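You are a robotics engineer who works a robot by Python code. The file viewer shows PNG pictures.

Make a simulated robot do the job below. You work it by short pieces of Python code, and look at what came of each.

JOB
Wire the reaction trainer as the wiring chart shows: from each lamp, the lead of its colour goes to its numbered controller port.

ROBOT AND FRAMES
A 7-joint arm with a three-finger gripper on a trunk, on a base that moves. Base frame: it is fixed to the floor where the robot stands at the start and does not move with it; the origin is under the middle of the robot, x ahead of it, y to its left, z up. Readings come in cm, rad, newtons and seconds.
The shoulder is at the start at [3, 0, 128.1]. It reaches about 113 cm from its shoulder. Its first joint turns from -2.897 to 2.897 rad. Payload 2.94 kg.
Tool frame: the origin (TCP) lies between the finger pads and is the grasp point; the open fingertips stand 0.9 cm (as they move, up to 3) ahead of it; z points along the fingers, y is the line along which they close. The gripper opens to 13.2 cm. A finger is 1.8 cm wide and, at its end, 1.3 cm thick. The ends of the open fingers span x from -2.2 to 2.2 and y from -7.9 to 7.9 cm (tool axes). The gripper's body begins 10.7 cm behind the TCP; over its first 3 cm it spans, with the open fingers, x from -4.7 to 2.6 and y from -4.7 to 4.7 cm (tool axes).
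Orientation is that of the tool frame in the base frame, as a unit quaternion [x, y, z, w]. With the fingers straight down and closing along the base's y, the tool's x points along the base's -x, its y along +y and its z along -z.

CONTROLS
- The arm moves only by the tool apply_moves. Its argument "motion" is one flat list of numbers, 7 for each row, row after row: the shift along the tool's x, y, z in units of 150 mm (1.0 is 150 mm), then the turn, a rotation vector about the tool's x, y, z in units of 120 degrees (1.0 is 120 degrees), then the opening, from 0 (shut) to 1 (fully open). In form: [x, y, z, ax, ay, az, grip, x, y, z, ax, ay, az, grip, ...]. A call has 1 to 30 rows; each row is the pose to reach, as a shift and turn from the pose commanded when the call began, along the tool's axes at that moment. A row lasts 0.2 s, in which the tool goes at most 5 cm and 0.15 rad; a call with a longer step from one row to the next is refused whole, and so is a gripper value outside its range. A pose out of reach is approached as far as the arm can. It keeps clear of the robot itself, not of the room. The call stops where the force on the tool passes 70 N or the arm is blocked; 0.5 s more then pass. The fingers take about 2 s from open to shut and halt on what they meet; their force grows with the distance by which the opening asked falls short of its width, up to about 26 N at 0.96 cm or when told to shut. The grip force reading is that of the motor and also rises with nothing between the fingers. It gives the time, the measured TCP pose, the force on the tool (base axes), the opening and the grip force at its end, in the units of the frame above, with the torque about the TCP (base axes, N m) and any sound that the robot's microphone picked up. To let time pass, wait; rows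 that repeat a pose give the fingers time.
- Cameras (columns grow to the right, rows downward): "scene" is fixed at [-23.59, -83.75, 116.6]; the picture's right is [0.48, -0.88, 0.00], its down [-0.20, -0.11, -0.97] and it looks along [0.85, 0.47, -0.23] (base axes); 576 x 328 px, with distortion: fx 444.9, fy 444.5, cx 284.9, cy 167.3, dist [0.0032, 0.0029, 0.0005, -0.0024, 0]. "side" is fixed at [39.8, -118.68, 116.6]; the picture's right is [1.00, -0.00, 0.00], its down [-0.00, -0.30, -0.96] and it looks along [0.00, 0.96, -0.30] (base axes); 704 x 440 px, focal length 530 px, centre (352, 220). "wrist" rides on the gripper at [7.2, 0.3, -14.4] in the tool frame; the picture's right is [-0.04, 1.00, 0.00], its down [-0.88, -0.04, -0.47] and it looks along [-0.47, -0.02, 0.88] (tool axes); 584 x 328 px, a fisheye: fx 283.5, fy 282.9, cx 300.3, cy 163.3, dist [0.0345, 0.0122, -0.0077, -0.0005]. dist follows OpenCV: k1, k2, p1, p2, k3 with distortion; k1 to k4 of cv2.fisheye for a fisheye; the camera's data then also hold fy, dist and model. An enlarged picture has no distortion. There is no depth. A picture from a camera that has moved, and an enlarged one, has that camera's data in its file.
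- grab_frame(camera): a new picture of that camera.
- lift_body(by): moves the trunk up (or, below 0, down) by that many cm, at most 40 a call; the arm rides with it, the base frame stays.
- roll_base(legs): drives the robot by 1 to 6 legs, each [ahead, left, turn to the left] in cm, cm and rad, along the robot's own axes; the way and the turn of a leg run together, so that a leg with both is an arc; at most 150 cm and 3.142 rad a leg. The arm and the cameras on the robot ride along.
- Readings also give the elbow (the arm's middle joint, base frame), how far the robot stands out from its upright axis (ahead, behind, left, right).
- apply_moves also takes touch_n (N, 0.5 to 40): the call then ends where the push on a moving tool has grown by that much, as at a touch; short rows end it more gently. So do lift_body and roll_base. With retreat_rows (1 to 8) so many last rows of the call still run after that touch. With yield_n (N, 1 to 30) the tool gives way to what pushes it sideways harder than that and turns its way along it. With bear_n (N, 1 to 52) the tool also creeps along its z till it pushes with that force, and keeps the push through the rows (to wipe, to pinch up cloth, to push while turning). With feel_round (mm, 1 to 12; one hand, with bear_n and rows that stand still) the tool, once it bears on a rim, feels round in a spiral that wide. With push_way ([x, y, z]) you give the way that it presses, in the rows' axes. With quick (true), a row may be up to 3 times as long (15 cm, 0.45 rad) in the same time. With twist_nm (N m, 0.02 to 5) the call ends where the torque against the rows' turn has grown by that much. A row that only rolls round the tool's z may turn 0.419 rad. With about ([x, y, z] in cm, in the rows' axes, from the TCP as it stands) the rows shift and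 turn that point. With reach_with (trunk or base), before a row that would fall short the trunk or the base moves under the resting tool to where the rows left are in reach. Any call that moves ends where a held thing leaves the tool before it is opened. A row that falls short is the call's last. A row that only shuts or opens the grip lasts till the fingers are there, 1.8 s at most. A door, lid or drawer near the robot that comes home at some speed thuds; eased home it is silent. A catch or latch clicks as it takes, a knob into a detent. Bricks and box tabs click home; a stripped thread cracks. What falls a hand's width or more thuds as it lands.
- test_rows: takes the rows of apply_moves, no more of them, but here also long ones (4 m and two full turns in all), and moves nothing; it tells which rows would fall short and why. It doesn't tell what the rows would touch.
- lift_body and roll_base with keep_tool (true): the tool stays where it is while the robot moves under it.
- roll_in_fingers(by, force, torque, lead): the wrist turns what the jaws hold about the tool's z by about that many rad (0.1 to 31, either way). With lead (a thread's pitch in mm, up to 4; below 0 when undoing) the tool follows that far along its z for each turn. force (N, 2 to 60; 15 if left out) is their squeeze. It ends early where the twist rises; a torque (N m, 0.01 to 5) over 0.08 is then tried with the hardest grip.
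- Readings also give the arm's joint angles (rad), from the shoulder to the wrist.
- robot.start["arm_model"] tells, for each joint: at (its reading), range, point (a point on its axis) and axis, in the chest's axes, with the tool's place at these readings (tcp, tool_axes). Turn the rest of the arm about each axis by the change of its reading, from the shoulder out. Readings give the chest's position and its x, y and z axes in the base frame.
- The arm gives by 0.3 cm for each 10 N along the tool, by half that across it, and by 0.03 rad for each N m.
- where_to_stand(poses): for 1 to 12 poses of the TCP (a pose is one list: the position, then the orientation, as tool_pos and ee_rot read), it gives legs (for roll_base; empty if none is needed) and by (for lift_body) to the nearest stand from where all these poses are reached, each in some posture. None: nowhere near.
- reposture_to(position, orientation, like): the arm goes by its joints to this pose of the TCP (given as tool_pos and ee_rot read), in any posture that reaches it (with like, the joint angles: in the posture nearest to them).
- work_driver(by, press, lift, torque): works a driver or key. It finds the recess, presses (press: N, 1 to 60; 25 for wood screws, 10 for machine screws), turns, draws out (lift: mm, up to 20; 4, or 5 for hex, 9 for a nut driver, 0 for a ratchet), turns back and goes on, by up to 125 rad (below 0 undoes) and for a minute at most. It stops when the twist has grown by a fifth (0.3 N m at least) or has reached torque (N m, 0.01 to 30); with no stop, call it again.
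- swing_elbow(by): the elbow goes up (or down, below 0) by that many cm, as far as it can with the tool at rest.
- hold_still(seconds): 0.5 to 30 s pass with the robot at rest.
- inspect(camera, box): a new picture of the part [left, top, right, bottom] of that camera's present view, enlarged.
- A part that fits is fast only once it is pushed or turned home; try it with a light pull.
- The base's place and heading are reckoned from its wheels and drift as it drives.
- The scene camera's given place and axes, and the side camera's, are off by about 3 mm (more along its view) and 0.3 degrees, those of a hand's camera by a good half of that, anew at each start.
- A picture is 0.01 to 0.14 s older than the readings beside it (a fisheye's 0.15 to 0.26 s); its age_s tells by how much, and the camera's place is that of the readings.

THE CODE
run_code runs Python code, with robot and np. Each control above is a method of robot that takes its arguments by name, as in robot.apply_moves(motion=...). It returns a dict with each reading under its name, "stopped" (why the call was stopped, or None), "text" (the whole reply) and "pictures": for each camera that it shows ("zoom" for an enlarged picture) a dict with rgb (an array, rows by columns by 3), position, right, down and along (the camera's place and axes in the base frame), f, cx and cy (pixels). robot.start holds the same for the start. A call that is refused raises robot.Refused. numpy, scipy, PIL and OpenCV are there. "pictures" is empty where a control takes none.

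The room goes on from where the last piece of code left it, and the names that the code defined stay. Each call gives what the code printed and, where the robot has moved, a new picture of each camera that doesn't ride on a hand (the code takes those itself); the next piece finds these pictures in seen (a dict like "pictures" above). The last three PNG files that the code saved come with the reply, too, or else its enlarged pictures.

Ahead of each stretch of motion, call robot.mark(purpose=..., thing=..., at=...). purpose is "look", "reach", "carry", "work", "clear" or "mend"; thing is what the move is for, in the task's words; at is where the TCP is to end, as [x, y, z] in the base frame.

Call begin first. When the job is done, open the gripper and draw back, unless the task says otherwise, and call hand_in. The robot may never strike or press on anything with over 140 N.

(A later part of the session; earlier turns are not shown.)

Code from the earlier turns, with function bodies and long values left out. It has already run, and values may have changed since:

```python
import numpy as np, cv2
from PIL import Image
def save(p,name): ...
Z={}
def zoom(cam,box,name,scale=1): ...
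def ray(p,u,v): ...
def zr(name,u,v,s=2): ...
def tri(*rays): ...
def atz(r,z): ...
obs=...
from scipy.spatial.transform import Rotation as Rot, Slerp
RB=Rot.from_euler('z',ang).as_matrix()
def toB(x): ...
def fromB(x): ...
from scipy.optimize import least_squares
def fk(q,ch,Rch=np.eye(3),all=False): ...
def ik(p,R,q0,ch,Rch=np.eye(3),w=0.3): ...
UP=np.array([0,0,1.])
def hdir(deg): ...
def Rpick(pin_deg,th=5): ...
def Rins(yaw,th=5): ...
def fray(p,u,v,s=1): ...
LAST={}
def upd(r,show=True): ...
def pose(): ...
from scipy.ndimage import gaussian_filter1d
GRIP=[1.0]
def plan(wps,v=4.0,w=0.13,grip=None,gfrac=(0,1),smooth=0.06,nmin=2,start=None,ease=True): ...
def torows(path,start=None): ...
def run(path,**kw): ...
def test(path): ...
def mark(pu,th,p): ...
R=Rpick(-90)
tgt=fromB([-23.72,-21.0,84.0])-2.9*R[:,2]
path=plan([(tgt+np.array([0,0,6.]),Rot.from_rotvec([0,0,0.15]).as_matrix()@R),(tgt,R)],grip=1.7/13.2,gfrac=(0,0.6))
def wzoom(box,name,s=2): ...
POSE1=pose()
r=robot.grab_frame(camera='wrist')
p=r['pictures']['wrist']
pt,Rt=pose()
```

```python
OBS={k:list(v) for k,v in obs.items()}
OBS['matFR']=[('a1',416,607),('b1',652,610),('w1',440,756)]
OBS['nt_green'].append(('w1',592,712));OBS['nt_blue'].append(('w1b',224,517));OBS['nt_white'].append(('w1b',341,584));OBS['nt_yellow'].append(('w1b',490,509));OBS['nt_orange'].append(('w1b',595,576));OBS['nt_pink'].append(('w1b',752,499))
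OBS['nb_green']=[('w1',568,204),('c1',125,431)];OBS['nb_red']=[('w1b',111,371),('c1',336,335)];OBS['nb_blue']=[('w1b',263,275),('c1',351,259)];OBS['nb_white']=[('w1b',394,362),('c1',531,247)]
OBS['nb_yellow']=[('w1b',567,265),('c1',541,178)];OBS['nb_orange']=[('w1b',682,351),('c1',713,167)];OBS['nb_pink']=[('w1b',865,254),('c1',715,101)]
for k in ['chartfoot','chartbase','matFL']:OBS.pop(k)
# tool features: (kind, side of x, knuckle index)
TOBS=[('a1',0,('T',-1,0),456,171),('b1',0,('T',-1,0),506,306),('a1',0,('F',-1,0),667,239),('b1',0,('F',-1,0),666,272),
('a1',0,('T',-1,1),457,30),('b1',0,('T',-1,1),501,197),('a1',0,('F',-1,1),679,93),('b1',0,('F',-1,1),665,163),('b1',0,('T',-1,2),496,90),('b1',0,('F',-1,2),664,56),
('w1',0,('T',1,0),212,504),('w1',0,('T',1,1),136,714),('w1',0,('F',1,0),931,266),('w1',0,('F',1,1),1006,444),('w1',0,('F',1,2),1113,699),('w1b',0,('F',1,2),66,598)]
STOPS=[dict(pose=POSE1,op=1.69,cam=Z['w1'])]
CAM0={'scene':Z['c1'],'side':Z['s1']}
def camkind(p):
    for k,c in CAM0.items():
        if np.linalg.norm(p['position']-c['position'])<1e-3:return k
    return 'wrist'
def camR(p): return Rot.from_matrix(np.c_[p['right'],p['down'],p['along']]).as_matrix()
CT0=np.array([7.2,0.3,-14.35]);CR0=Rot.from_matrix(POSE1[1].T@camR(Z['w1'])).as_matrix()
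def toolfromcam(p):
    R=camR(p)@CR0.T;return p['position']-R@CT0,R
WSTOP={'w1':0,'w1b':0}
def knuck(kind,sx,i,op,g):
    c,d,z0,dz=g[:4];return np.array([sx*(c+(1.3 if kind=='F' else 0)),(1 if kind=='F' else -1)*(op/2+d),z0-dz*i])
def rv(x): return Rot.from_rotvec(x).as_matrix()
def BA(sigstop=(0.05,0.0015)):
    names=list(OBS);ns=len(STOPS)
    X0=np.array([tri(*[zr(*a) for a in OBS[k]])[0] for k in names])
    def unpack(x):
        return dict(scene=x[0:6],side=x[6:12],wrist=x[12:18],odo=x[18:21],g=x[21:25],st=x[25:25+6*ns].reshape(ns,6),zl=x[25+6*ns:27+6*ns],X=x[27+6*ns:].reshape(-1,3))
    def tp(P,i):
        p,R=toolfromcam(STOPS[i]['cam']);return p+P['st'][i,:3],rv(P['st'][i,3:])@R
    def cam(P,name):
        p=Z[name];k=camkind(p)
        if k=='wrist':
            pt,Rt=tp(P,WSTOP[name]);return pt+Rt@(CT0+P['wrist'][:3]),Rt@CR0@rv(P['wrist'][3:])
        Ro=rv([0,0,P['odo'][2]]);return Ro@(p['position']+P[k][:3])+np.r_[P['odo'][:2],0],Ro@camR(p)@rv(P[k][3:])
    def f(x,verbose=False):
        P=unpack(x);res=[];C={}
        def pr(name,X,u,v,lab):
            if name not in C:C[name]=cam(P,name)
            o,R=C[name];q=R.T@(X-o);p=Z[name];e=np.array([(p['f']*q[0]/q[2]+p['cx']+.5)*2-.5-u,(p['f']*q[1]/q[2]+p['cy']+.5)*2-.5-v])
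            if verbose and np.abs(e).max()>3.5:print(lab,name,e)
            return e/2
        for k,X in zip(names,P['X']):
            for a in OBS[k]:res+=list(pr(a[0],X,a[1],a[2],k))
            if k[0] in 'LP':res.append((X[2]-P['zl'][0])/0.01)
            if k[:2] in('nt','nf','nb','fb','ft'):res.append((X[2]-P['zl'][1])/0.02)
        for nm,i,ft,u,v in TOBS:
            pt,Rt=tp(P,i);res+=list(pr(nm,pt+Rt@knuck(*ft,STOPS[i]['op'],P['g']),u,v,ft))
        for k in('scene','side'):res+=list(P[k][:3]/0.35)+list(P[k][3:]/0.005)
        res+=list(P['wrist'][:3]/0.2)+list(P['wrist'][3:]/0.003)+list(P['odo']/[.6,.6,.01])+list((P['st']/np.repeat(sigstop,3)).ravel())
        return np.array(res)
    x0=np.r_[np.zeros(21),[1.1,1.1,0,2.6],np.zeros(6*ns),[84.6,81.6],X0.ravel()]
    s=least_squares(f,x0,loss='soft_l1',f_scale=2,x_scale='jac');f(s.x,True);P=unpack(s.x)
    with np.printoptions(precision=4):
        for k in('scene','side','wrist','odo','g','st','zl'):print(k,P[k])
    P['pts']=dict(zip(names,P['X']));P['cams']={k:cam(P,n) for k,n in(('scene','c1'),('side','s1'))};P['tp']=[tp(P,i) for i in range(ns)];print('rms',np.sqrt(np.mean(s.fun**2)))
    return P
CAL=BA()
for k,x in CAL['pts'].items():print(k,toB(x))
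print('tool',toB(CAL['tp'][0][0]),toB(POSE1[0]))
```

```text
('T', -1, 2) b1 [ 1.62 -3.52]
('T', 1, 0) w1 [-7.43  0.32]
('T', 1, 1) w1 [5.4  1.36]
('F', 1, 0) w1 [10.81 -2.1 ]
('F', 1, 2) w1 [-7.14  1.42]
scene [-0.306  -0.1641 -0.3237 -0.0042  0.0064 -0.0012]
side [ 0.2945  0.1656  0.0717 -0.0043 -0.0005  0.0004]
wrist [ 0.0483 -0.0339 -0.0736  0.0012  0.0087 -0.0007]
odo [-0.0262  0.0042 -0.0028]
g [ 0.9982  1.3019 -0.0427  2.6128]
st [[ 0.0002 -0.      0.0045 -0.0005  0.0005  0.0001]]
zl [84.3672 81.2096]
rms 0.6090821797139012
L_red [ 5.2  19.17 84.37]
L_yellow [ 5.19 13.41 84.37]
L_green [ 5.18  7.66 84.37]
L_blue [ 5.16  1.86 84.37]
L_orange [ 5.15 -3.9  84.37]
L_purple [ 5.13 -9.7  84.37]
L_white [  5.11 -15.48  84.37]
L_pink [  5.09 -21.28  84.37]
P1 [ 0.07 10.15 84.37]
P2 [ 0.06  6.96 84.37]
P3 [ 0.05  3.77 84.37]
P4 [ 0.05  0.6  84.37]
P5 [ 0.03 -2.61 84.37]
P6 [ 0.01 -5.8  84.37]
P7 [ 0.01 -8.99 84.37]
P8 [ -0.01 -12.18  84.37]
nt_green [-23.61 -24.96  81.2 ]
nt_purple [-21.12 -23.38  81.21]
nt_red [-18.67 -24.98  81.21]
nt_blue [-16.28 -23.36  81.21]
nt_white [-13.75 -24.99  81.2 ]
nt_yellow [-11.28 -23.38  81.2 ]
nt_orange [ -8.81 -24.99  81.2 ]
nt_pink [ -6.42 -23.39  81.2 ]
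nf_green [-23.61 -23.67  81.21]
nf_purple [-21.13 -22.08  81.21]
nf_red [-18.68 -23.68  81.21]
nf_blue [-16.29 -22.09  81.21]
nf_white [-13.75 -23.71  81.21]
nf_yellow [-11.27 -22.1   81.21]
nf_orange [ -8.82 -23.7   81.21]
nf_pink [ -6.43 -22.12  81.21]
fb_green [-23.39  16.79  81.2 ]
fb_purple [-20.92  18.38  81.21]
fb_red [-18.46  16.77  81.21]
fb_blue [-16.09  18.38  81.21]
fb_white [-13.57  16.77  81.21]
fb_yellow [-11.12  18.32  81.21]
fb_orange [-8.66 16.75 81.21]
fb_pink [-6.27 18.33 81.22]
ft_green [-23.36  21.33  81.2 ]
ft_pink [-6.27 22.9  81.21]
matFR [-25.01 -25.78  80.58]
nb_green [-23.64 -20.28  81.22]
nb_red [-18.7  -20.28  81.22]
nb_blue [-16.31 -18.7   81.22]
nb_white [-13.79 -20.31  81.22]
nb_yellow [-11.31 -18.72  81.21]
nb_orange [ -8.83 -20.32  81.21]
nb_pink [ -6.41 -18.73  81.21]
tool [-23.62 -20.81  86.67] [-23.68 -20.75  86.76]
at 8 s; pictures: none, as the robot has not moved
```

```python
def knuck(kind,sx,i,op,g):
    c=g[0];d=g[1+i];z=g[4+i];return np.array([sx*(c+(1.3 if kind=='F' else 0)),(1 if kind=='F' else -1)*(op/2+d),z])
def BA(sigstop=(0.05,0.0015)):
    names=list(OBS);ns=len(STOPS);n0=28
    X0=np.array([tri(*[zr(*a) for a in OBS[k]])[0] for k in names])
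    def unpack(x):
        return dict(scene=x[0:6],side=x[6:12],wrist=x[12:18],odo=x[18:21],g=x[21:n0],st=x[n0:n0+6*ns].reshape(ns,6),zl=x[n0+6*ns:n0+2+6*ns],X=x[n0+2+6*ns:].reshape(-1,3))
    def tp(P,i):
        p,R=toolfromcam(STOPS[i]['cam']);return p+P['st'][i,:3],rv(P['st'][i,3:])@R
    def cam(P,name):
        p=Z[name];k=camkind(p)
        if k=='wrist':
            pt,Rt=tp(P,WSTOP[name]);return pt+Rt@(CT0+P['wrist'][:3]),Rt@CR0@rv(P['wrist'][3:])
        Ro=rv([0,0,P['odo'][2]]);return Ro@(p['position']+P[k][:3])+np.r_[P['odo'][:2],0],Ro@camR(p)@rv(P[k][3:])
    def f(x,verbose=False):
        P=unpack(x);res=[];C={};TP=[tp(P,i) for i in range(ns)]
        def pr(name,X,u,v,lab):
            if name not in C:C[name]=cam(P,name)
            o,R=C[name];q=R.T@(X-o);p=Z[name];e=np.array([(p['f']*q[0]/q[2]+p['cx']+.5)*2-.5-u,(p['f']*q[1]/q[2]+p['cy']+.5)*2-.5-v])
            if verbose and np.abs(e).max()>3.5:print(lab,name,e)
            return e/2
        for k,X in zip(names,P['X']):
            for a in OBS[k]:res+=list(pr(a[0],X,a[1],a[2],k))
            if k[0] in 'LP':res.append((X[2]-P['zl'][0])/0.01)
            if k[:2] in('nt','nf','nb','fb','ft'):res.append((X[2]-P['zl'][1])/0.02)
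        for nm,i,ft,u,v in TOBS:
            pt,Rt=TP[i];res+=list(pr(nm,pt+Rt@knuck(*ft,STOPS[i]['op'],P['g']),u,v,ft))
        for k in('scene','side'):res+=list(P[k][:3]/0.35)+list(P[k][3:]/0.005)
        res+=list(P['wrist'][:3]/0.2)+list(P['wrist'][3:]/0.003)+list(P['odo']/[.6,.6,.01])+list((P['st']/np.repeat(sigstop,3)).ravel())
        return np.array(res)
    x0=np.r_[np.zeros(21),[1.0,1.2,1.3,1.4,0,-2.6,-5.2],np.zeros(6*ns),[84.6,81.6],X0.ravel()]
    s=least_squares(f,x0,x_scale='jac');f(s.x,True);P=unpack(s.x)
    with np.printoptions(precision=4):
        for k in('scene','side','wrist','odo','g','st','zl'):print(k,P[k])
    P['pts']=dict(zip(names,P['X']));P['cams']={k:cam(P,n) for k,n in(('scene','c1'),('side','s1'))};P['tp']=[tp(P,i) for i in range(ns)];print('rms',np.sqrt(np.mean(s.fun**2)))
    return P
CAL=BA()
def ccam(name):
    p=Z[name] if isinstance(name,str) else name;k=camkind(p)
    if k!='wrist':return CAL['cams'][k]
    pt,Rt=toolfromcam(p);return pt+Rt@(CT0+CAL['wrist'][:3]),Rt@CR0@rv(CAL['wrist'][3:])
def cr(name,u,v,s=2):
    p=Z[name];o,R=ccam(name);d=R@np.array([((u+.5)/s-.5-p['cx'])/p['f'],((v+.5)/s-.5-p['cy'])/p['f'],1]);return o,d/np.linalg.norm(d)
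def proj(name,X,s=2):
    p=Z[name];o,R=ccam(name);q=(np.atleast_2d(X)-o)@R;return (np.c_[p['f']*q[:,0]/q[:,2]+p['cx'],p['f']*q[:,1]/q[:,2]+p['cy']]+.5)*s-.5
for k in ['P1','P8','L_red','L_pink','nt_green','nf_green','nb_green','nf_purple','fb_green','matFR']:print(k,toB(CAL['pts'][k]))
pt,Rt=CAL['tp'][0];print('tool',toB(pt))
print('finger tip corner',Rt.T@(tri(cr('a1',597,384),cr('b1',636,402))[0]-pt))
def onplane(r,p0,n):
    o,d=r;return o+d*((p0-o)@n)/(d@n)
for lab,nm,u,v,x in [('F+ pad tip inner','w1',695,152,2.2),('T+ pad tip inner','w1',451,348,.9),('F+ pad root','w1',742,262,2.2),('T+ pad root','w1',412,480,.9),('T- pad tip','a1',514,335,-.9),('T- outer','a1',452,295,-.9),('T- bottom','a1',485,331,-.9),('F- bottom','a1',632,393,-2.2),('F outer','w1',897,170,2.0),('T outer','w1',254,385,.7)]:
    print(lab,Rt.T@(onplane(cr(nm,u,v),pt+Rt[:,0]*x,Rt[:,0])-pt))
za=CAL['zl'][1]
for lab,u,v,dz in [('body L back',512,312,0),('body R back',637,305,0),('body L front',527,578,0),('body R front',644,574,0),('top front',586,611,.53),('top back',575,332,.53),('boot R',620,292,0),('boot L',527,296,0),('pin L',568,640,0),('pinR',610,640,0),('cable L',542,100,0),('cable R',587,100,0)]:
    print(lab,toB(atz(cr('w1',u,v),za+dz)))
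```

```text
scene [-0.2693 -0.1771 -0.3459 -0.0043  0.0062 -0.001 ]
side [ 0.2771  0.1912  0.0382 -0.0042 -0.0005  0.0005]
wrist [ 0.122   0.0701 -0.0996 -0.0021  0.0029 -0.0015]
odo [ 0.0231  0.0414 -0.0035]
g [ 1.0056  1.2578  1.321   1.3854 -0.0383 -2.6445 -5.2257]
st [[-0.0002 -0.0003  0.0063 -0.0007 -0.0003  0.0001]]
zl [84.356  81.2053]
rms 0.3152048290136059
P1 [ 0.07 10.11 84.36]
P8 [ -0.03 -12.21  84.36]
L_red [ 5.2  19.12 84.36]
L_pink [  5.06 -21.31  84.36]
nt_green [-23.63 -24.98  81.2 ]
nf_green [-23.63 -23.68  81.21]
nb_green [-23.65 -20.28  81.21]
nf_purple [-21.15 -22.09  81.2 ]
fb_green [-23.38  16.76  81.2 ]
matFR [-25.05 -25.8   80.59]
tool [-23.62 -20.81  86.68]
finger tip corner [-2.22  0.97  2.88]
F+ pad tip inner [2.2  0.87 2.68]
T+ pad tip inner [ 0.9  -0.82  2.7 ]
F+ pad root [2.2  1.06 0.46]
T+ pad root [ 0.9  -0.96  0.46]
T- pad tip [-0.9  -0.94  2.91]
T- outer [-0.9  -2.12  2.37]
T- bottom [-0.9  -1.48  2.94]
F- bottom [-2.2   1.59  2.94]
F outer [2.   2.2  2.77]
T outer [ 0.7  -2.19  2.66]
body L back [-24.13 -21.17  81.21]
body R back [-23.15 -21.15  81.21]
body L front [-24.14 -23.6   81.21]
body R front [-23.16 -23.6   81.21]
top front [-23.65 -23.62  81.74]
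top back [-23.64 -21.11  81.74]
boot R [-23.28 -21.03  81.21]
boot L [-24.01 -21.03  81.21]
pin L [-23.83 -24.22  81.21]
pinR [-23.47 -24.24  81.21]
cable L [-23.82 -19.44  81.21]
cable R [-23.48 -19.46  81.21]
at 8 s; pictures: none, as the robot has not moved
```

```python
_PC={}
def pose():
    k=LAST['clock']
    if _PC.get('k')!=k:
        p=robot.grab_frame(camera='wrist')['pictures']['wrist'];_PC.update(k=k,v=toolfromcam(p),pic=p)
    return _PC['v'][0].copy(),_PC['v'][1].copy()
def heading(d): b=RB.T@d;return np.degrees(np.arctan2(b[1],b[0]))
TH=4;TIP=2.92;ZMAT=80.70
def pickpose(face,pin_deg,clr=0.0,f=2.2,side=0.0,th=TH):
    R=Rpick(pin_deg,th);a=hdir(pin_deg);c=np.array(face,float)-a*f   # axis point at the finger's middle
    c[2]=ZMAT+clr+2.2*np.sin(np.radians(th))                            # tip centre height
    c=c+a*np.tan(np.radians(th))*(ZMAT+0.5-c[2])
    return c-TIP*R[:,2]+side*R[:,1],R
def line(p0,R0,p1,R1,fr,g):
    sl=Slerp([0,1],Rot.from_matrix([R0,R1]));return [(p0+(p1-p0)*a,sl(np.clip(a,0,1)).as_matrix(),g) for a in fr]
p0,R0=pose();print(toB(p0),heading(-R0[:,0]))
pg,Rg=pickpose(fromB([-23.645,-23.68,81.2]),-89.7,side=-0.22)
g=GRIP[0]
path=line(p0,R0,pg+UP*1.3,Rg,[.25,.5,.75,1],g)+[(pg+UP*h,Rg,g) for h in(.9,.6,.4,.28,.18,.1,.02,-.06,-.14,-.22,-.3)]
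mark('reach','green lead, right plug',pg)
run(path,touch_n=3)
p1,R1=pose();print('cam-derived',toB(p1),'target',toB(pg))
zoom('side',[350,335,440,400],'a',2)
zoom('scene',[335,240,405,290],'b',2)
wzoom([260,100,340,180],'w',1.6);
```

```text
[-23.62 -20.81  86.67] -89.93566721325753
t 11.3 stop stopped in row 14: the force on the tool changed by as much as was asked; the commanded pose now lies on the row's line, as far along as the tool got tcpB [-23.87 -21.28  83.9 ] F_B [-0.87  0.32 -0.3 ] M [-0.01  0.02  0.02] open 1.69 gf 0.1 q [ 0.81  0.26  0.76  1.76 -0.18  0.34  1.29]
  >> joints allow a turn about the tool's z of: [1.745, -4.363]
  >> stopped in row 14: the force on the tool changed by as much as was asked; the commanded pose now lies on the row's line, as far along as the tool got
cam-derived [-23.75 -21.44  83.94] target [-23.88 -21.3   83.77]
a (440, 704, 3) 3586.2 60.9 -778.5
b (326, 576, 3) 2902.7 -268.2 -475.1
w (584, 584, 3) 2026.6 294.1 463.4
at 11 s; pictures: scene, side, a.png, b.png, w.png
```

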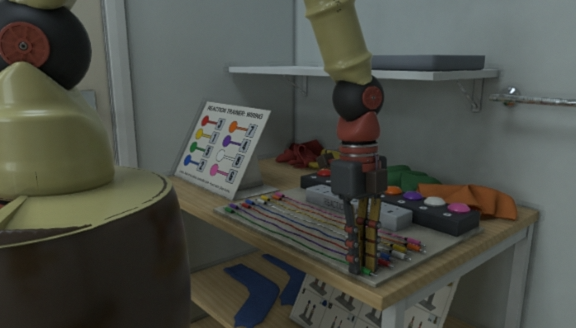

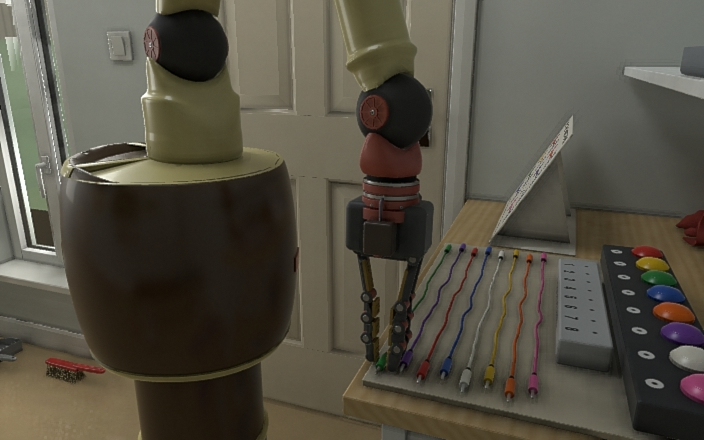

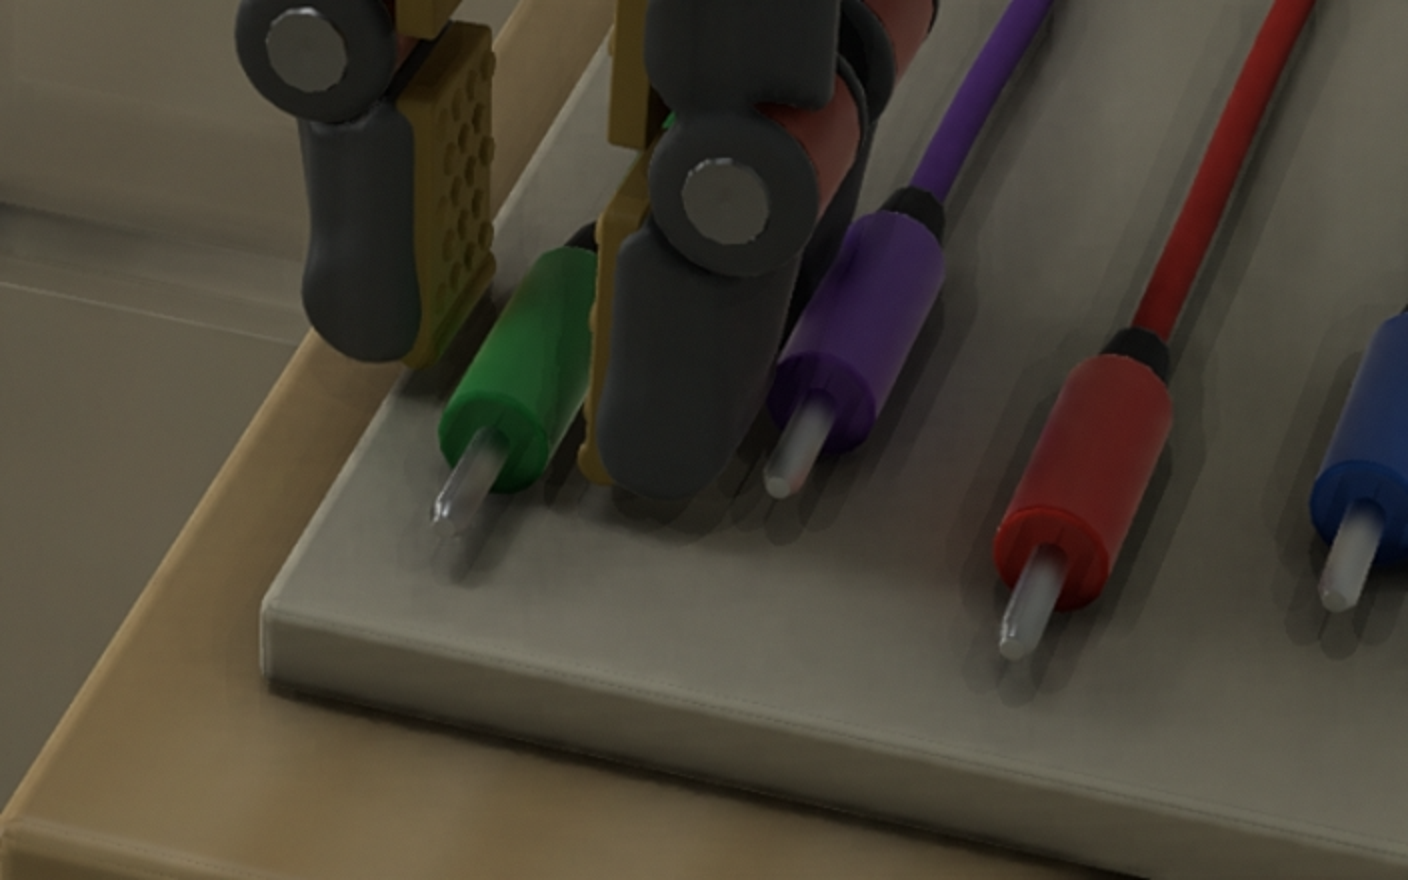

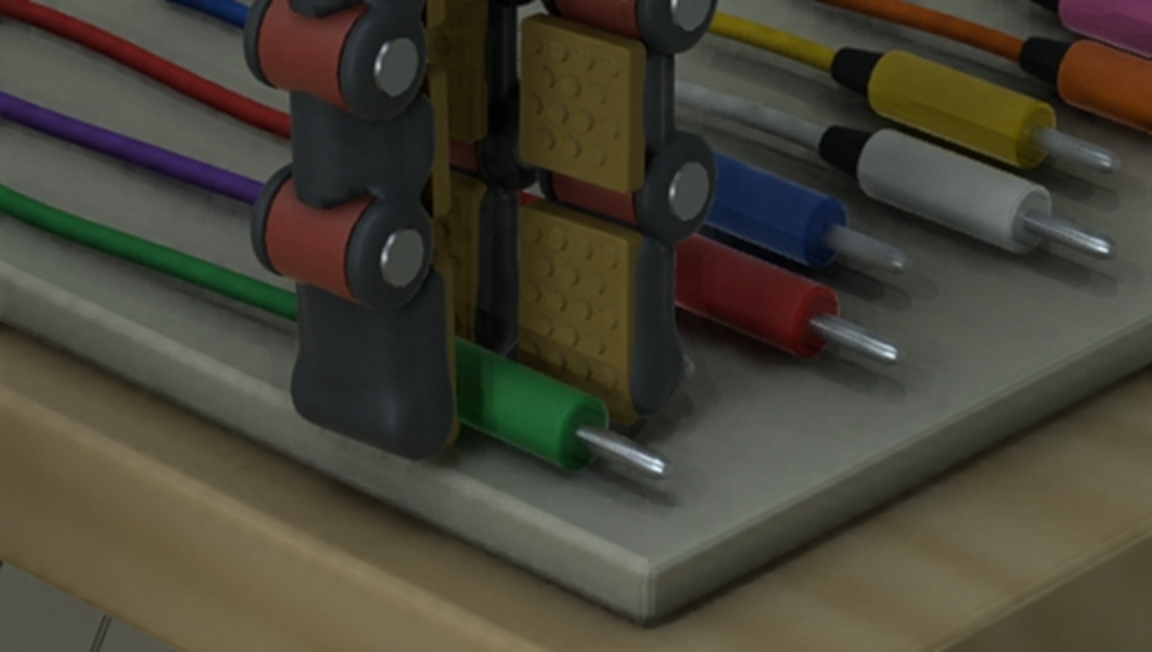

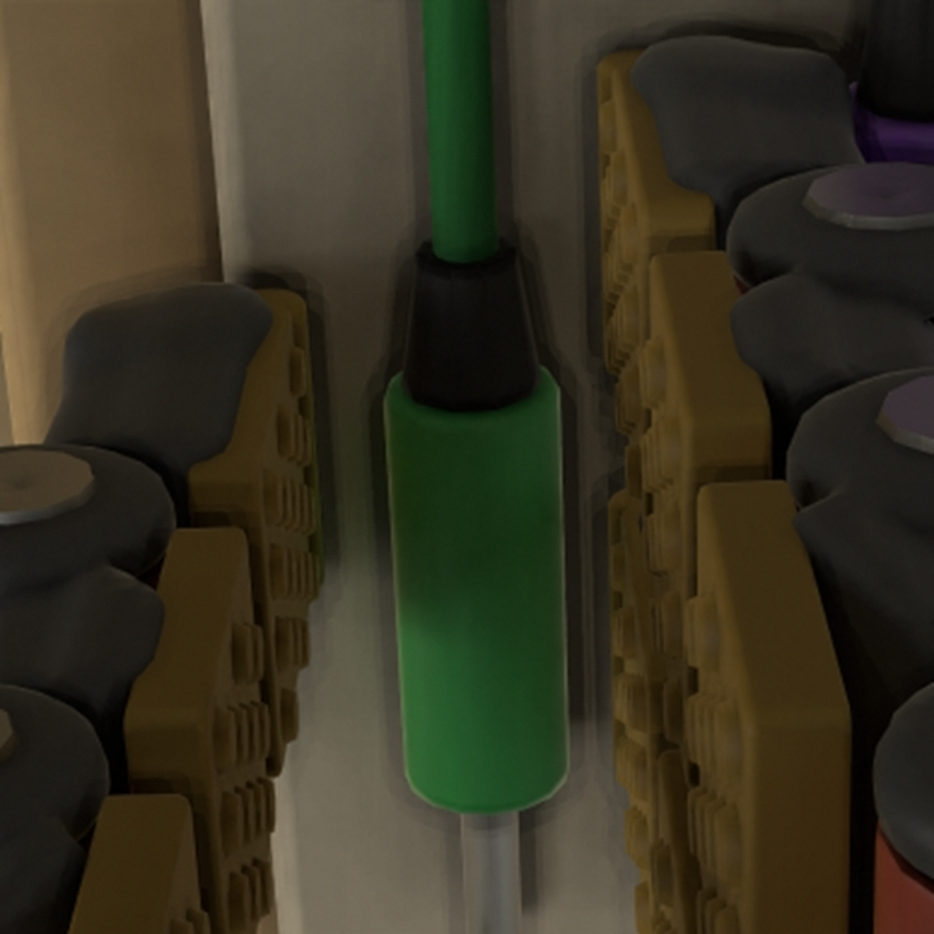

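```python
Z['a2']=Z['a'];Z['b2']=Z['b'];Z['w2']=Z['w']
pt,Rt=pose();pr=np.array(LAST['tool_pos'])
for ft,a,b in [(('T',-1,0),(306,49),(401,257)),(('F',-1,0),(726,201),(689,191))]:
    x,e=tri(cr('a2',*a),cr('b2',*b));print(ft,np.round(e,2),'tcp from fixed',toB(x-Rt@knuck(*ft,1.69,CAL['g'])))
print('cam',toB(pt),'reading',toB(pr))
def fkpose():
    return fk(np.array(LAST['joint angles']),np.array(LAST['chest position']),Rot.from_matrix(np.array(LAST['chest axes']).T).as_matrix())
print('fk',toB(fkpose()[0]))
for lab,u,v,dz in [('body L back',385,397,0),('body R back',559,392,0),('body L front',406,770,0),('body R front',568,765,0),('top front',489,812,.5),('boot end',466,255,0)]:
    x=atz(cr('w2',u,v,1.6),81.2+dz);print(lab,toB(x),Rt.T@(x-pt))
print('face in tool (fixed cams)',Rt.T@(tri(cr('a2',494,441),cr('b2',585,432))[0]-pt), 'finger tip',toB(tri(cr('a2',590,481),cr('b2',634,425))[0]))
print(toB(tri(cr('a2',494,441),cr('b2',585,432))[0]), 'mat corner',toB(tri(cr('a2',264,607),cr('b2',650,570))[0]))
```

```text
('T', -1, 0) [0. 0.] tcp from fixed [-23.77 -21.33  83.8 ]
('F', -1, 0) [0.01 0.01] tcp from fixed [-23.75 -21.34  83.79]
cam [-23.75 -21.44  83.94] reading [-23.87 -21.28  83.9 ]
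fk [-23.95 -21.03  84.16]
body L back [-24.15 -21.38  81.2 ] [ 0.24 -0.41  2.73]
body R back [-23.16 -21.39  81.2 ] [0.23 0.58 2.73]
body L front [-24.16 -23.92  81.2 ] [-2.28 -0.42  2.9 ]
body R front [-23.17 -23.92  81.2 ] [-2.29  0.57  2.9 ]
top front [-23.65 -23.91  81.7 ] [-2.31  0.09  2.4 ]
boot end [-23.66 -20.53  81.2 ] [1.1  0.09 2.67]
face in tool (fixed cams) [-2.06  0.09  2.85] finger tip [-22.75 -23.78  81.08]
[-23.65 -23.69  81.23] mat corner [-25.02 -25.83  80.62]
at 11 s; pictures: none, as the robot has not moved
```

```python
p0,R0=pose()
mark('reach','green lead, right plug',p0)
run([(p0+R0[:,1]*0.05,R0,0.0)]*4)
zoom('side',[350,335,440,400],'a',2)
wzoom([260,100,340,180],'w',1.6);
```

```text
t 13.5 stop None tcpB [-23.95 -21.31  83.94] F_B [-0.53 -0.3   0.4 ] M [-0.   -0.05  0.01] open 1.0 gf 25.8 q [ 0.81  0.25  0.76  1.77 -0.18  0.34  1.28]
  >> mean force: [-0.3, -0.06, -0.21]
  >> joints allow a turn about the tool's z of: [1.745, -4.363]
a (440, 704, 3) 3586.2 60.9 -778.5
w (584, 584, 3) 2026.6 294.1 463.4
at 13 s; pictures: scene, side, a.png, w.png
```

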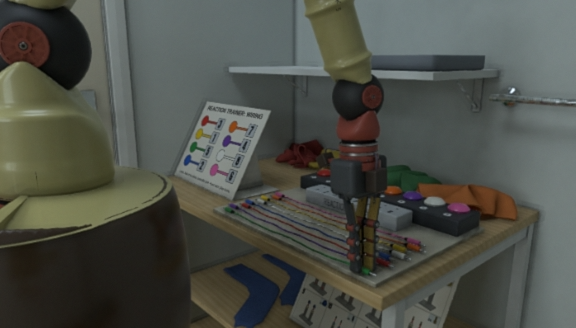

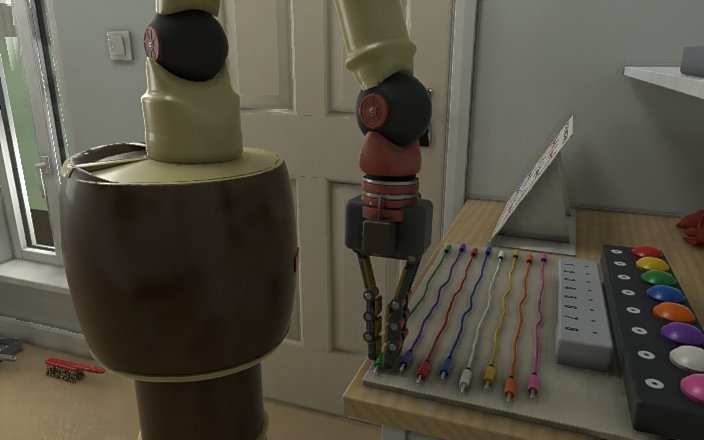

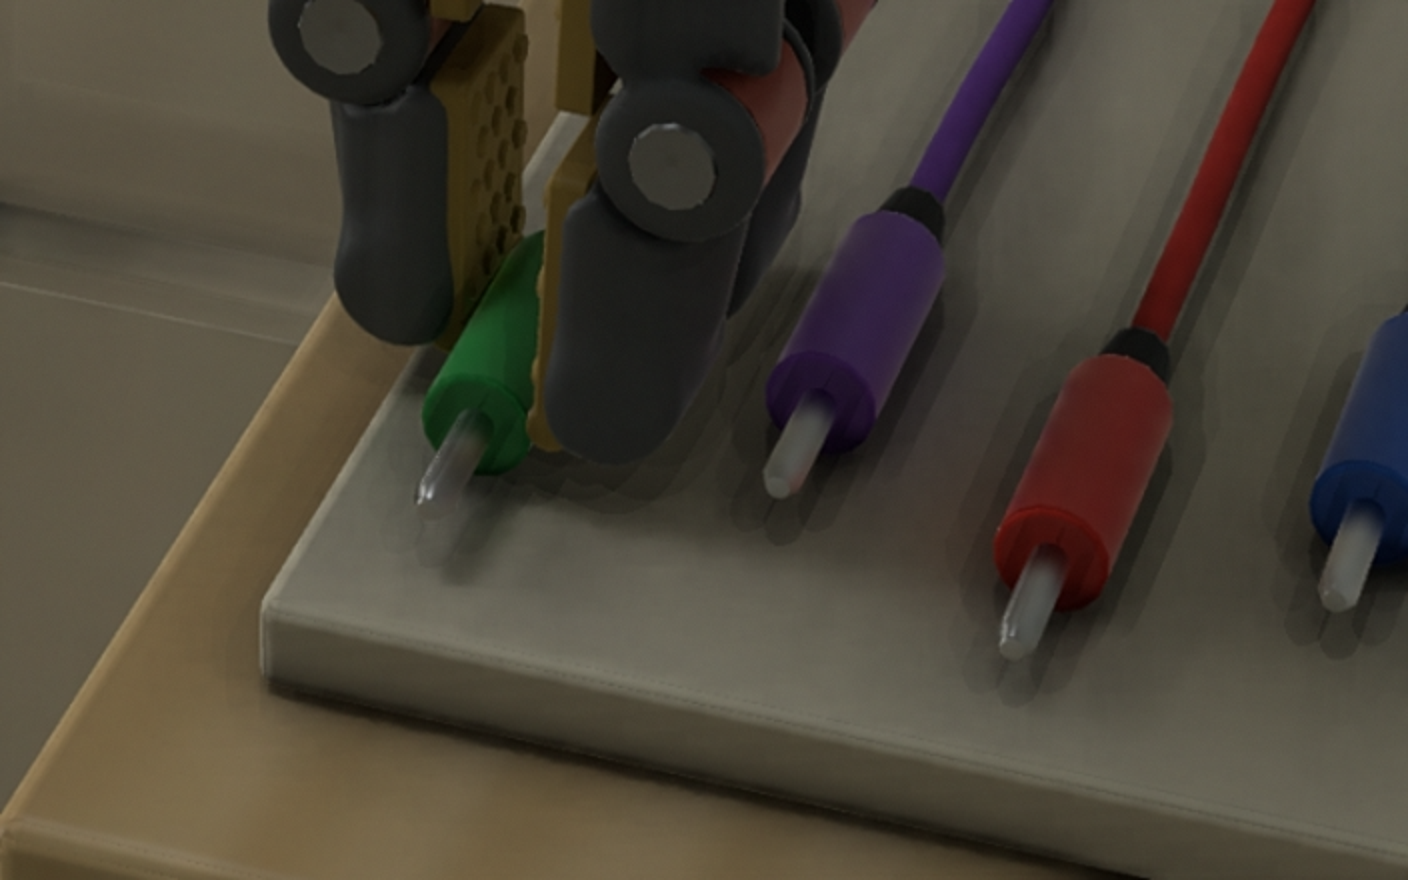

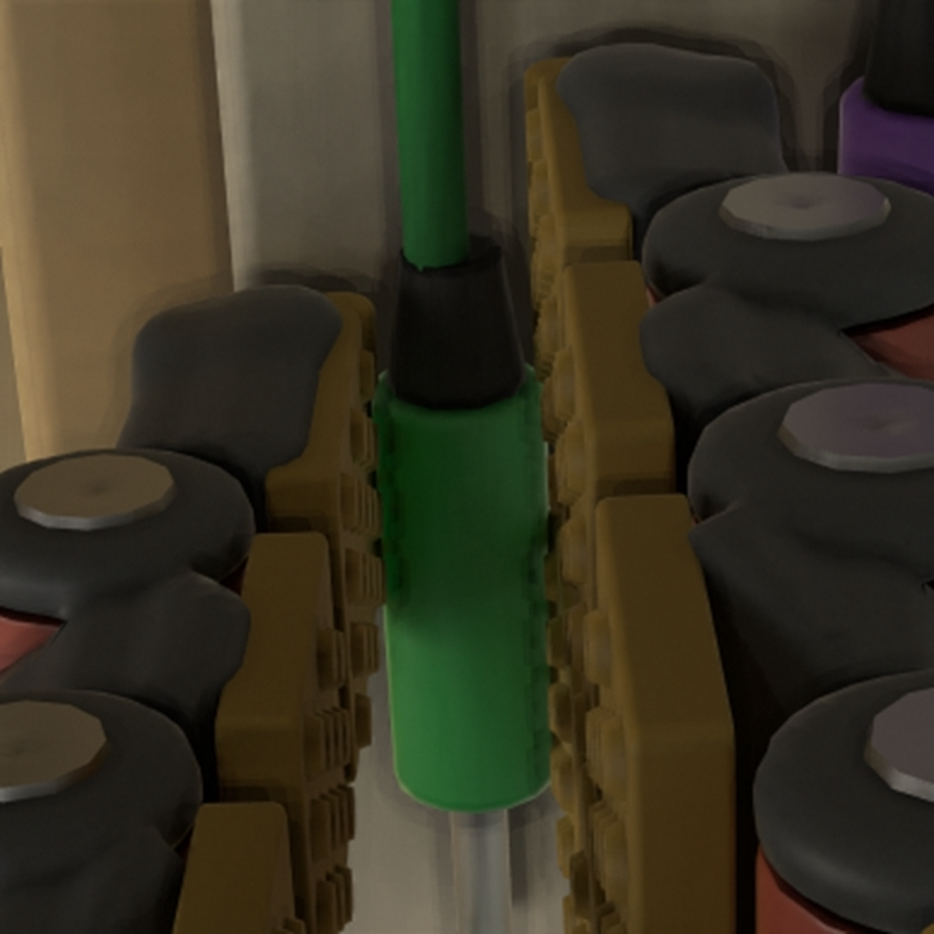

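```python
AT=np.array([-np.cos(np.radians(TH)),0,np.sin(np.radians(TH))]);TIPT=np.array([-2.17,0,2.70])+1.42*AT
def SOCK(k): return CAL['pts'][k].copy()
def carrypath(sock,yaw,above=0.8,lift=5.0,via=None,tipt=None,Rend=None,v=3.5,w=0.135,top=3.0):
    tipt=TIPT if tipt is None else tipt
    p0,R0=pose();R1=Rins(yaw,TH) if Rend is None else Rend;t0=p0+R0@tipt;t1=sock+UP*above
    ctrl=[t0,t0+UP*lift*1.6]+([] if via is None else via)+[t1+UP*top*1.6,t1]
    sl=Slerp([0,1],Rot.from_matrix([R0,R1]));wps=[]
    for s in np.linspace(0,1,41)[1:]:
        c=[np.array(x) for x in ctrl]
        while len(c)>1:c=[a*(1-s)+b*s for a,b in zip(c[:-1],c[1:])]
        a=np.clip((s-0.06)/0.88,0,1);R=sl(a).as_matrix();wps.append((c[0]-R@tipt,R))
    return plan(wps,v=v,w=w,smooth=0.02)
def chest(): return np.array(LAST['chest position']),Rot.from_matrix(np.array(LAST['chest axes']).T).as_matrix()
def simq(path,every=3):
    q=np.array(LAST['joint angles']);ch,Rc=chest()
    for i,(p,R,g) in enumerate(path):
        q,e=ik(p,R,q,ch,Rc)
        if i%every==0 or i==len(path)-1:print(i,'tip',toB(p+R@TIPT),q,round(e,2))
path=carrypath(SOCK('P5'),13,above=0.9)
simq(path);test(path);
```

```text
0 tip [-23.68 -24.97  82.56] [ 0.82  0.25  0.74  1.77 -0.11  0.35  1.22] 0.0
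3 tip [-20.77 -22.22  85.8 ] [0.92 0.1  0.86 1.7  0.6  0.45 0.68] 0.0
6 tip [-15.29 -17.06  87.68] [ 0.94 -0.01  1.06  1.59  1.16  0.61  0.4 ] 0.0
9 tip [ -8.95 -11.09  88.3 ] [ 0.89 -0.06  1.27  1.48  1.7   0.77  0.22] 0.0
12 tip [-3.39 -5.85 87.73] [0.77 0.   1.46 1.35 2.2  1.01 0.1 ] 0.0
15 tip [-0.36 -3.   86.13] [0.64 0.17 1.58 1.18 2.59 1.29 0.09] 0.0
16 tip [ 0.02 -2.64 85.26] [0.62 0.22 1.59 1.13 2.64 1.33 0.1 ] 0.0
test: 17 every row is in reach
at 13 s; pictures: scene, side
```

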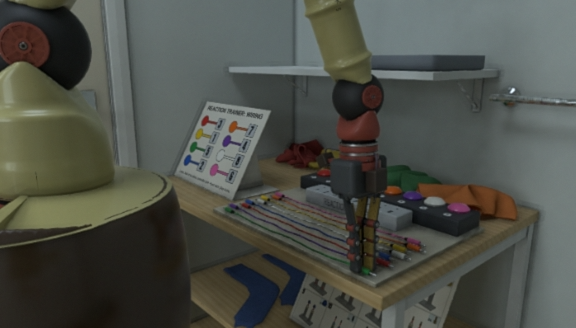

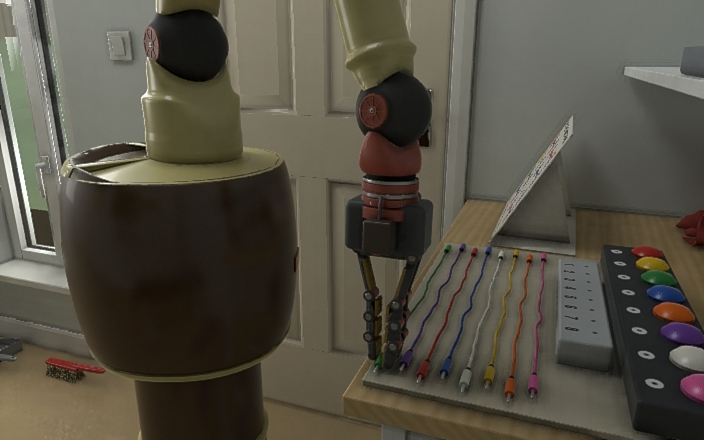

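```python
path=carrypath(SOCK('P5'),13,above=1.0,w=0.12)
mark('carry','green lead to port 5',path[-1][0])
run(path)
def pix(cam,X):
    """pixel of X in the camera's full view"""
    if cam=='wrist':
        pose();p=_PC['pic'];o,R=ccam(p);q=R.T@(X-o);K=np.array([[p['f'],0,p['cx']],[0,p['fy'],p['cy']],[0,0,1]])
        return cv2.fisheye.distortPoints(np.array([[q[:2]/q[2]]]),K,np.array(p['dist'],float))[0,0]
    o,R=CAL['cams'][cam];q=R.T@(X-o)
    return np.array([530*q[0]/q[2]+352,530*q[1]/q[2]+220]) if cam=='side' else np.array([444.9*q[0]/q[2]+284.9,444.5*q[1]/q[2]+167.3])
def look(cam,X,name,half=40,s=2):
    u,v=pix(cam,X);W,H={'side':(704,440),'scene':(576,328),'wrist':(584,328)}[cam]
    hh=half*H/W if cam!='wrist' else half
    u=np.clip(u,half,W-half);v=np.clip(v,hh,H-hh)
    box=[int(u-half),int(v-hh),int(u+half),int(v+hh)]
    r=robot.inspect(camera=cam,box=box);p=r['pictures']['zoom'];Z[name]=p
    im=Image.fromarray(p['rgb']);im.resize((int(im.width*s),int(im.height*s)),Image.BICUBIC).save(name+'.png');return p
X=SOCK('P5')+UP*2
look('side',X,'a3',58);look('scene',X,'b3',48);look('wrist',SOCK('P5'),'w3',80);
```

```text
t 17.7 stop None tcpB [-2.36 -3.18 89.02] F_B [ 0.74 -0.26  0.5 ] M [0.01 0.03 0.01] open 1.0 gf 25.5 q [0.61 0.28 1.47 1.25 2.66 1.38 0.06]
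  >> joints allow a turn about the tool's z of: [2.967, -2.967]
at 18 s; pictures: scene, side, a3.png, b3.png, w3.png
```

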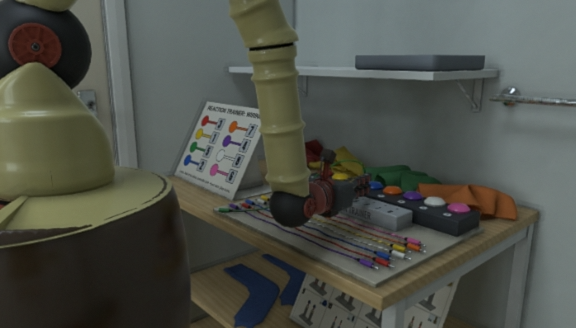

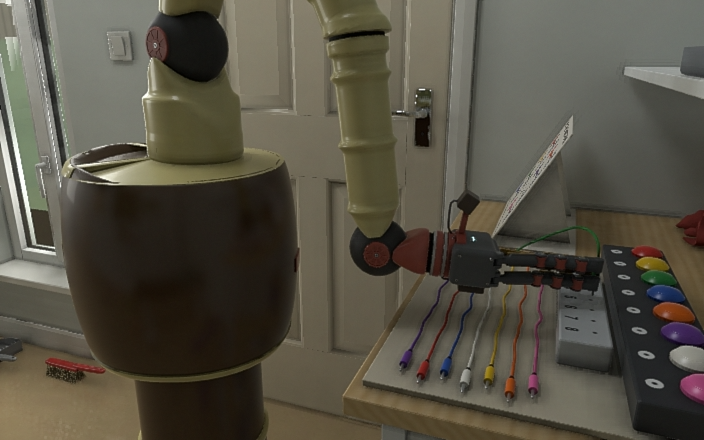

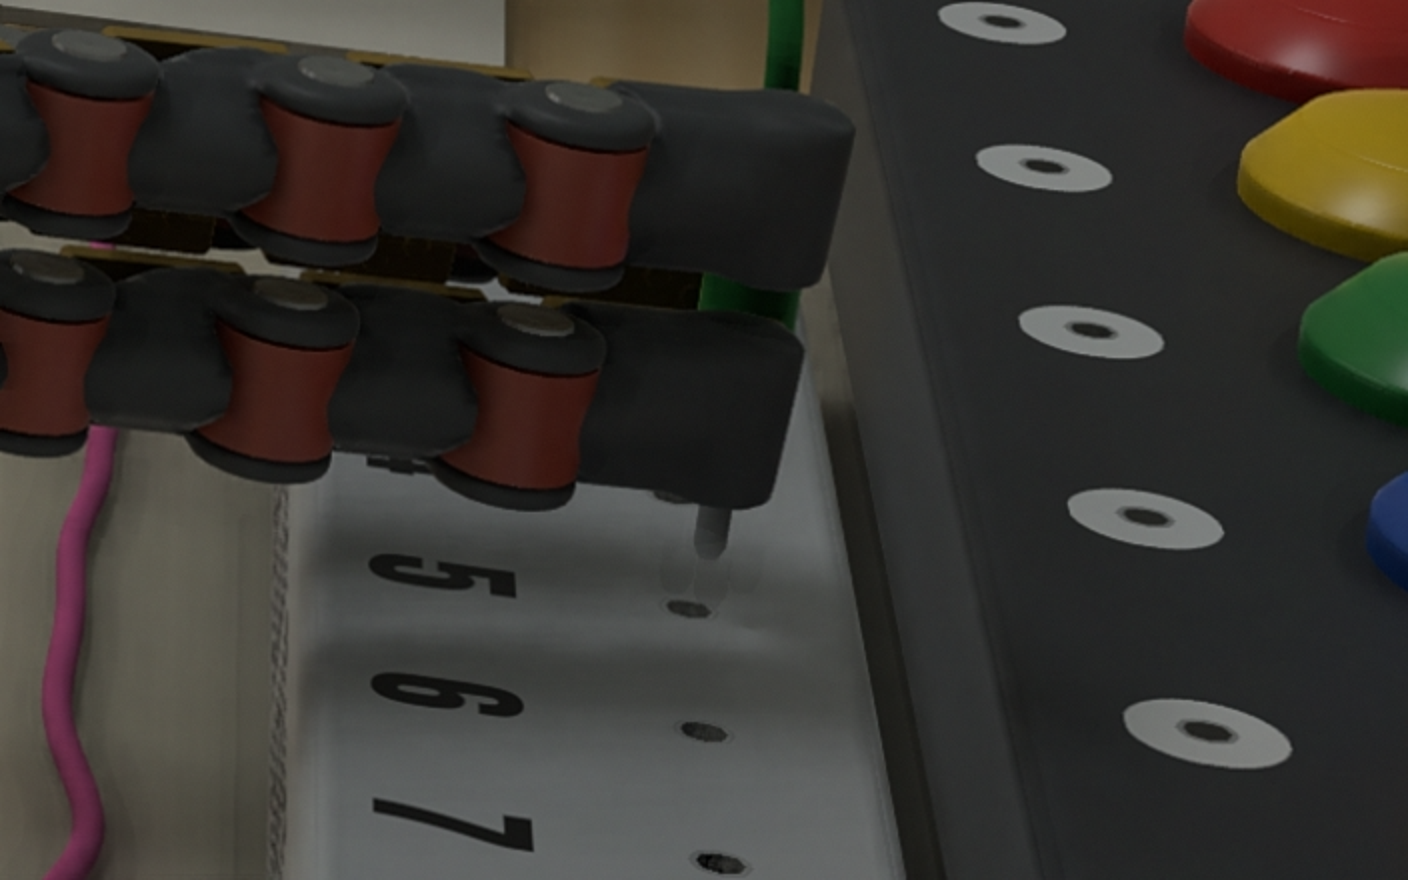

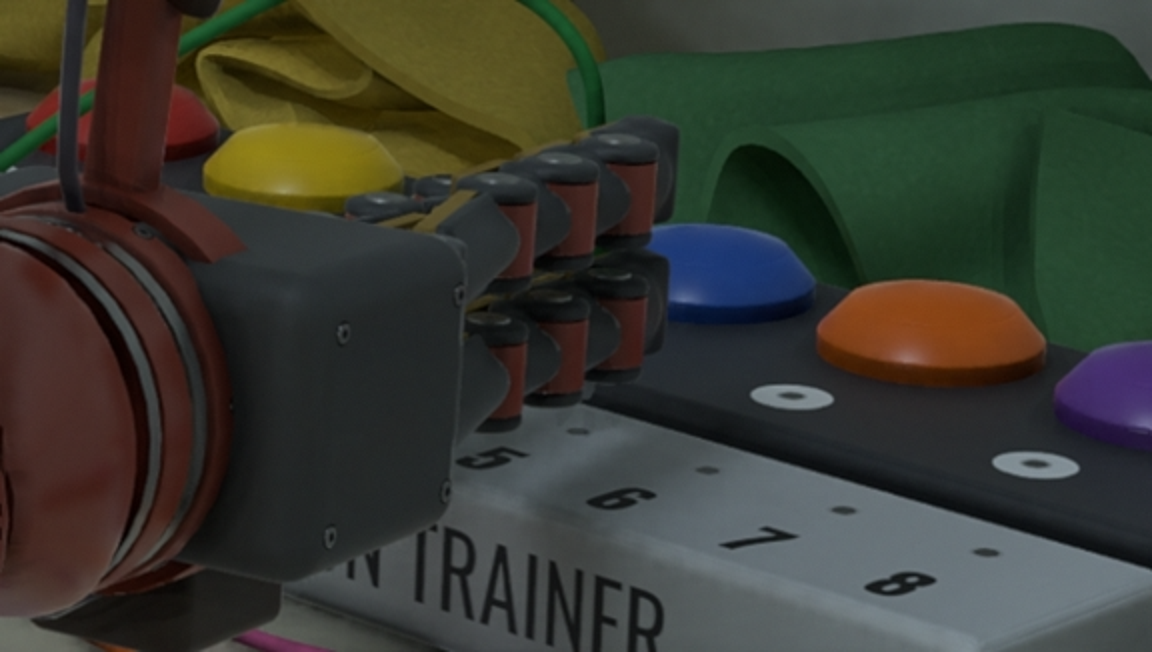

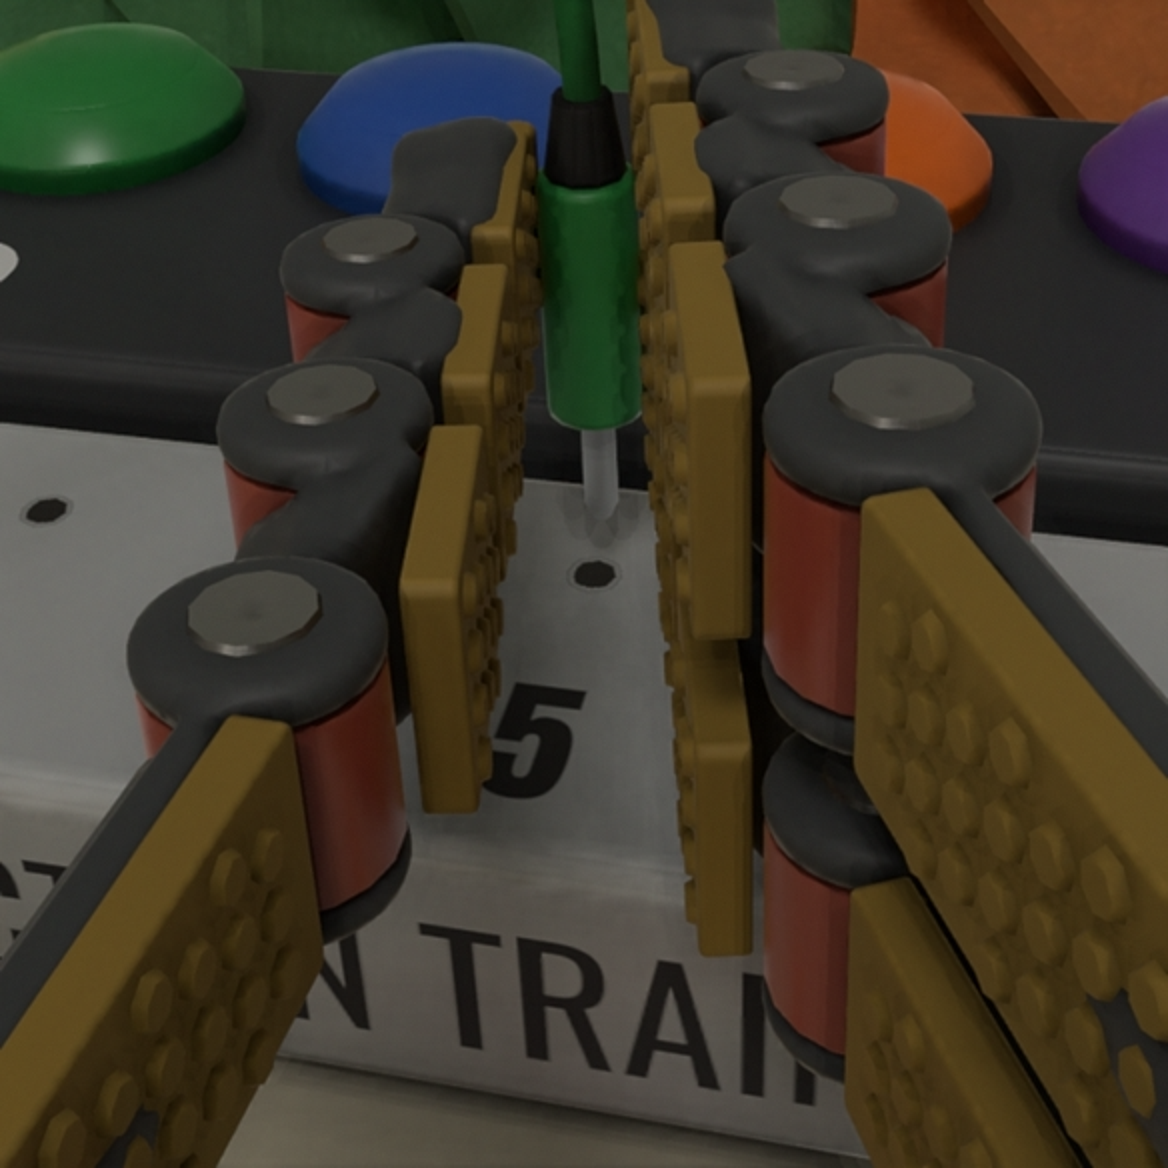

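```python
STOPS.append(dict(op=1.69,cam=Z['w2']));WSTOP['w2']=1
TOBS+=[('a2',1,('T',-1,0),306,49),('b2',1,('T',-1,0),401,257),('a2',1,('F',-1,0),726,201),('b2',1,('F',-1,0),689,191),('b2',1,('T',-1,1),396,66)]
STOPS.append(dict(op=1.0,cam=Z['w3']));WSTOP['w3']=2
TOBS+=[('a3',2,('F',1,0),584,96),('a3',2,('F',1,1),337,71),('a3',2,('F',1,2),90,45),('w3',2,('F',1,0),794,69),('w3',2,('F',1,1),838,200),('w3',2,('F',1,2),902,389),('w3',2,('T',1,0),369,238),('w3',2,('T',1,1),321,392),('w3',2,('T',1,2),254,610),('b3',2,('F',1,0),613,137),('b3',2,('F',1,1),556,156),('b3',2,('F',1,2),491,178)]
OBS['P5']+=[('w3',594,574),('a3',688,608)];OBS['P3']+=[('w3',46,510)]
CAL=BA(sigstop=(0.1,0.002))
def rel(tipobs,holeobs):
    t,e1=tri(*[cr(*a) for a in tipobs]);h,e2=tri(*[cr(*a) for a in holeobs]);print('tip',toB(t),np.round(e1,2),'hole',toB(h),np.round(e2,2),'hole-tip',RB.T@(h-t));return t,h
t,h=rel([('a3',710,545),('w3',601,505)],[('a3',688,608),('w3',594,574)])
b,e=tri(cr('a3',783,88),cr('w3',578,55));print('axis',RB.T@(b-t)/np.linalg.norm(b-t),e)
pt,Rt=CAL['tp'][2];print('tip in tool',Rt.T@(t-pt),toB(pt))
for k in ['P1','P5','P8','L_red','L_pink','nf_green','nf_purple','fb_green','matFR']:print(k,toB(CAL['pts'][k]))
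```

```text
('T', 1, 0) w1 [0.74 3.93]
('T', 1, 1) w1 [2.16 4.99]
('F', 1, 2) w1 [-4.12  5.73]
('F', 1, 0) w3 [ 3.51 -4.32]
('F', 1, 1) w3 [ 5.09 -5.52]
('F', 1, 2) w3 [ 5.8  -6.09]
('T', 1, 0) w3 [-3.76 -1.73]
('F', 1, 0) b3 [4.   0.29]
scene [ 0.121  -0.4331 -0.2921 -0.0047  0.0046  0.0011]
side [-0.0877  0.4883 -0.1814 -0.0024  0.0013  0.0004]
wrist [ 0.0042  0.0359 -0.0666  0.0003  0.0051 -0.0028]
odo [ 0.0981  0.162  -0.0004]
g [ 0.9897  1.2198  1.2751  1.3231 -0.2117 -2.7826 -5.3698]
st [[-0.0427 -0.0997  0.0871 -0.0013  0.0004  0.0004]
 [ 0.0047  0.0239 -0.036   0.0001 -0.      0.0006]
 [ 0.0353  0.0713 -0.0124 -0.0018 -0.0024 -0.0014]]
zl [84.602  81.5047]
rms 0.6191076060805737
tip [-0.19 -2.85 85.42] [0.03 0.03] hole [-0.31 -2.77 84.59] [0.03 0.03] hole-tip [-0.12  0.08 -0.83]
axis [0.   0.02 1.  ] [np.float64(0.233749313124091), np.float64(0.2337493131241003)]
tip in tool [-3.39  0.08  2.67] [-2.58 -3.29 88.99]
P1 [-0.24  9.9  84.6 ]
P5 [-0.29 -2.73 84.6 ]
P8 [ -0.32 -12.28  84.6 ]
L_red [ 4.84 18.89 84.6 ]
L_pink [  4.73 -21.29  84.6 ]
nf_green [-23.62 -23.72  81.51]
nf_purple [-21.18 -22.14  81.51]
fb_green [-23.47  16.46  81.5 ]
matFR [-25.01 -25.81  80.89]
at 18 s; pictures: none, as the robot has not moved
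```

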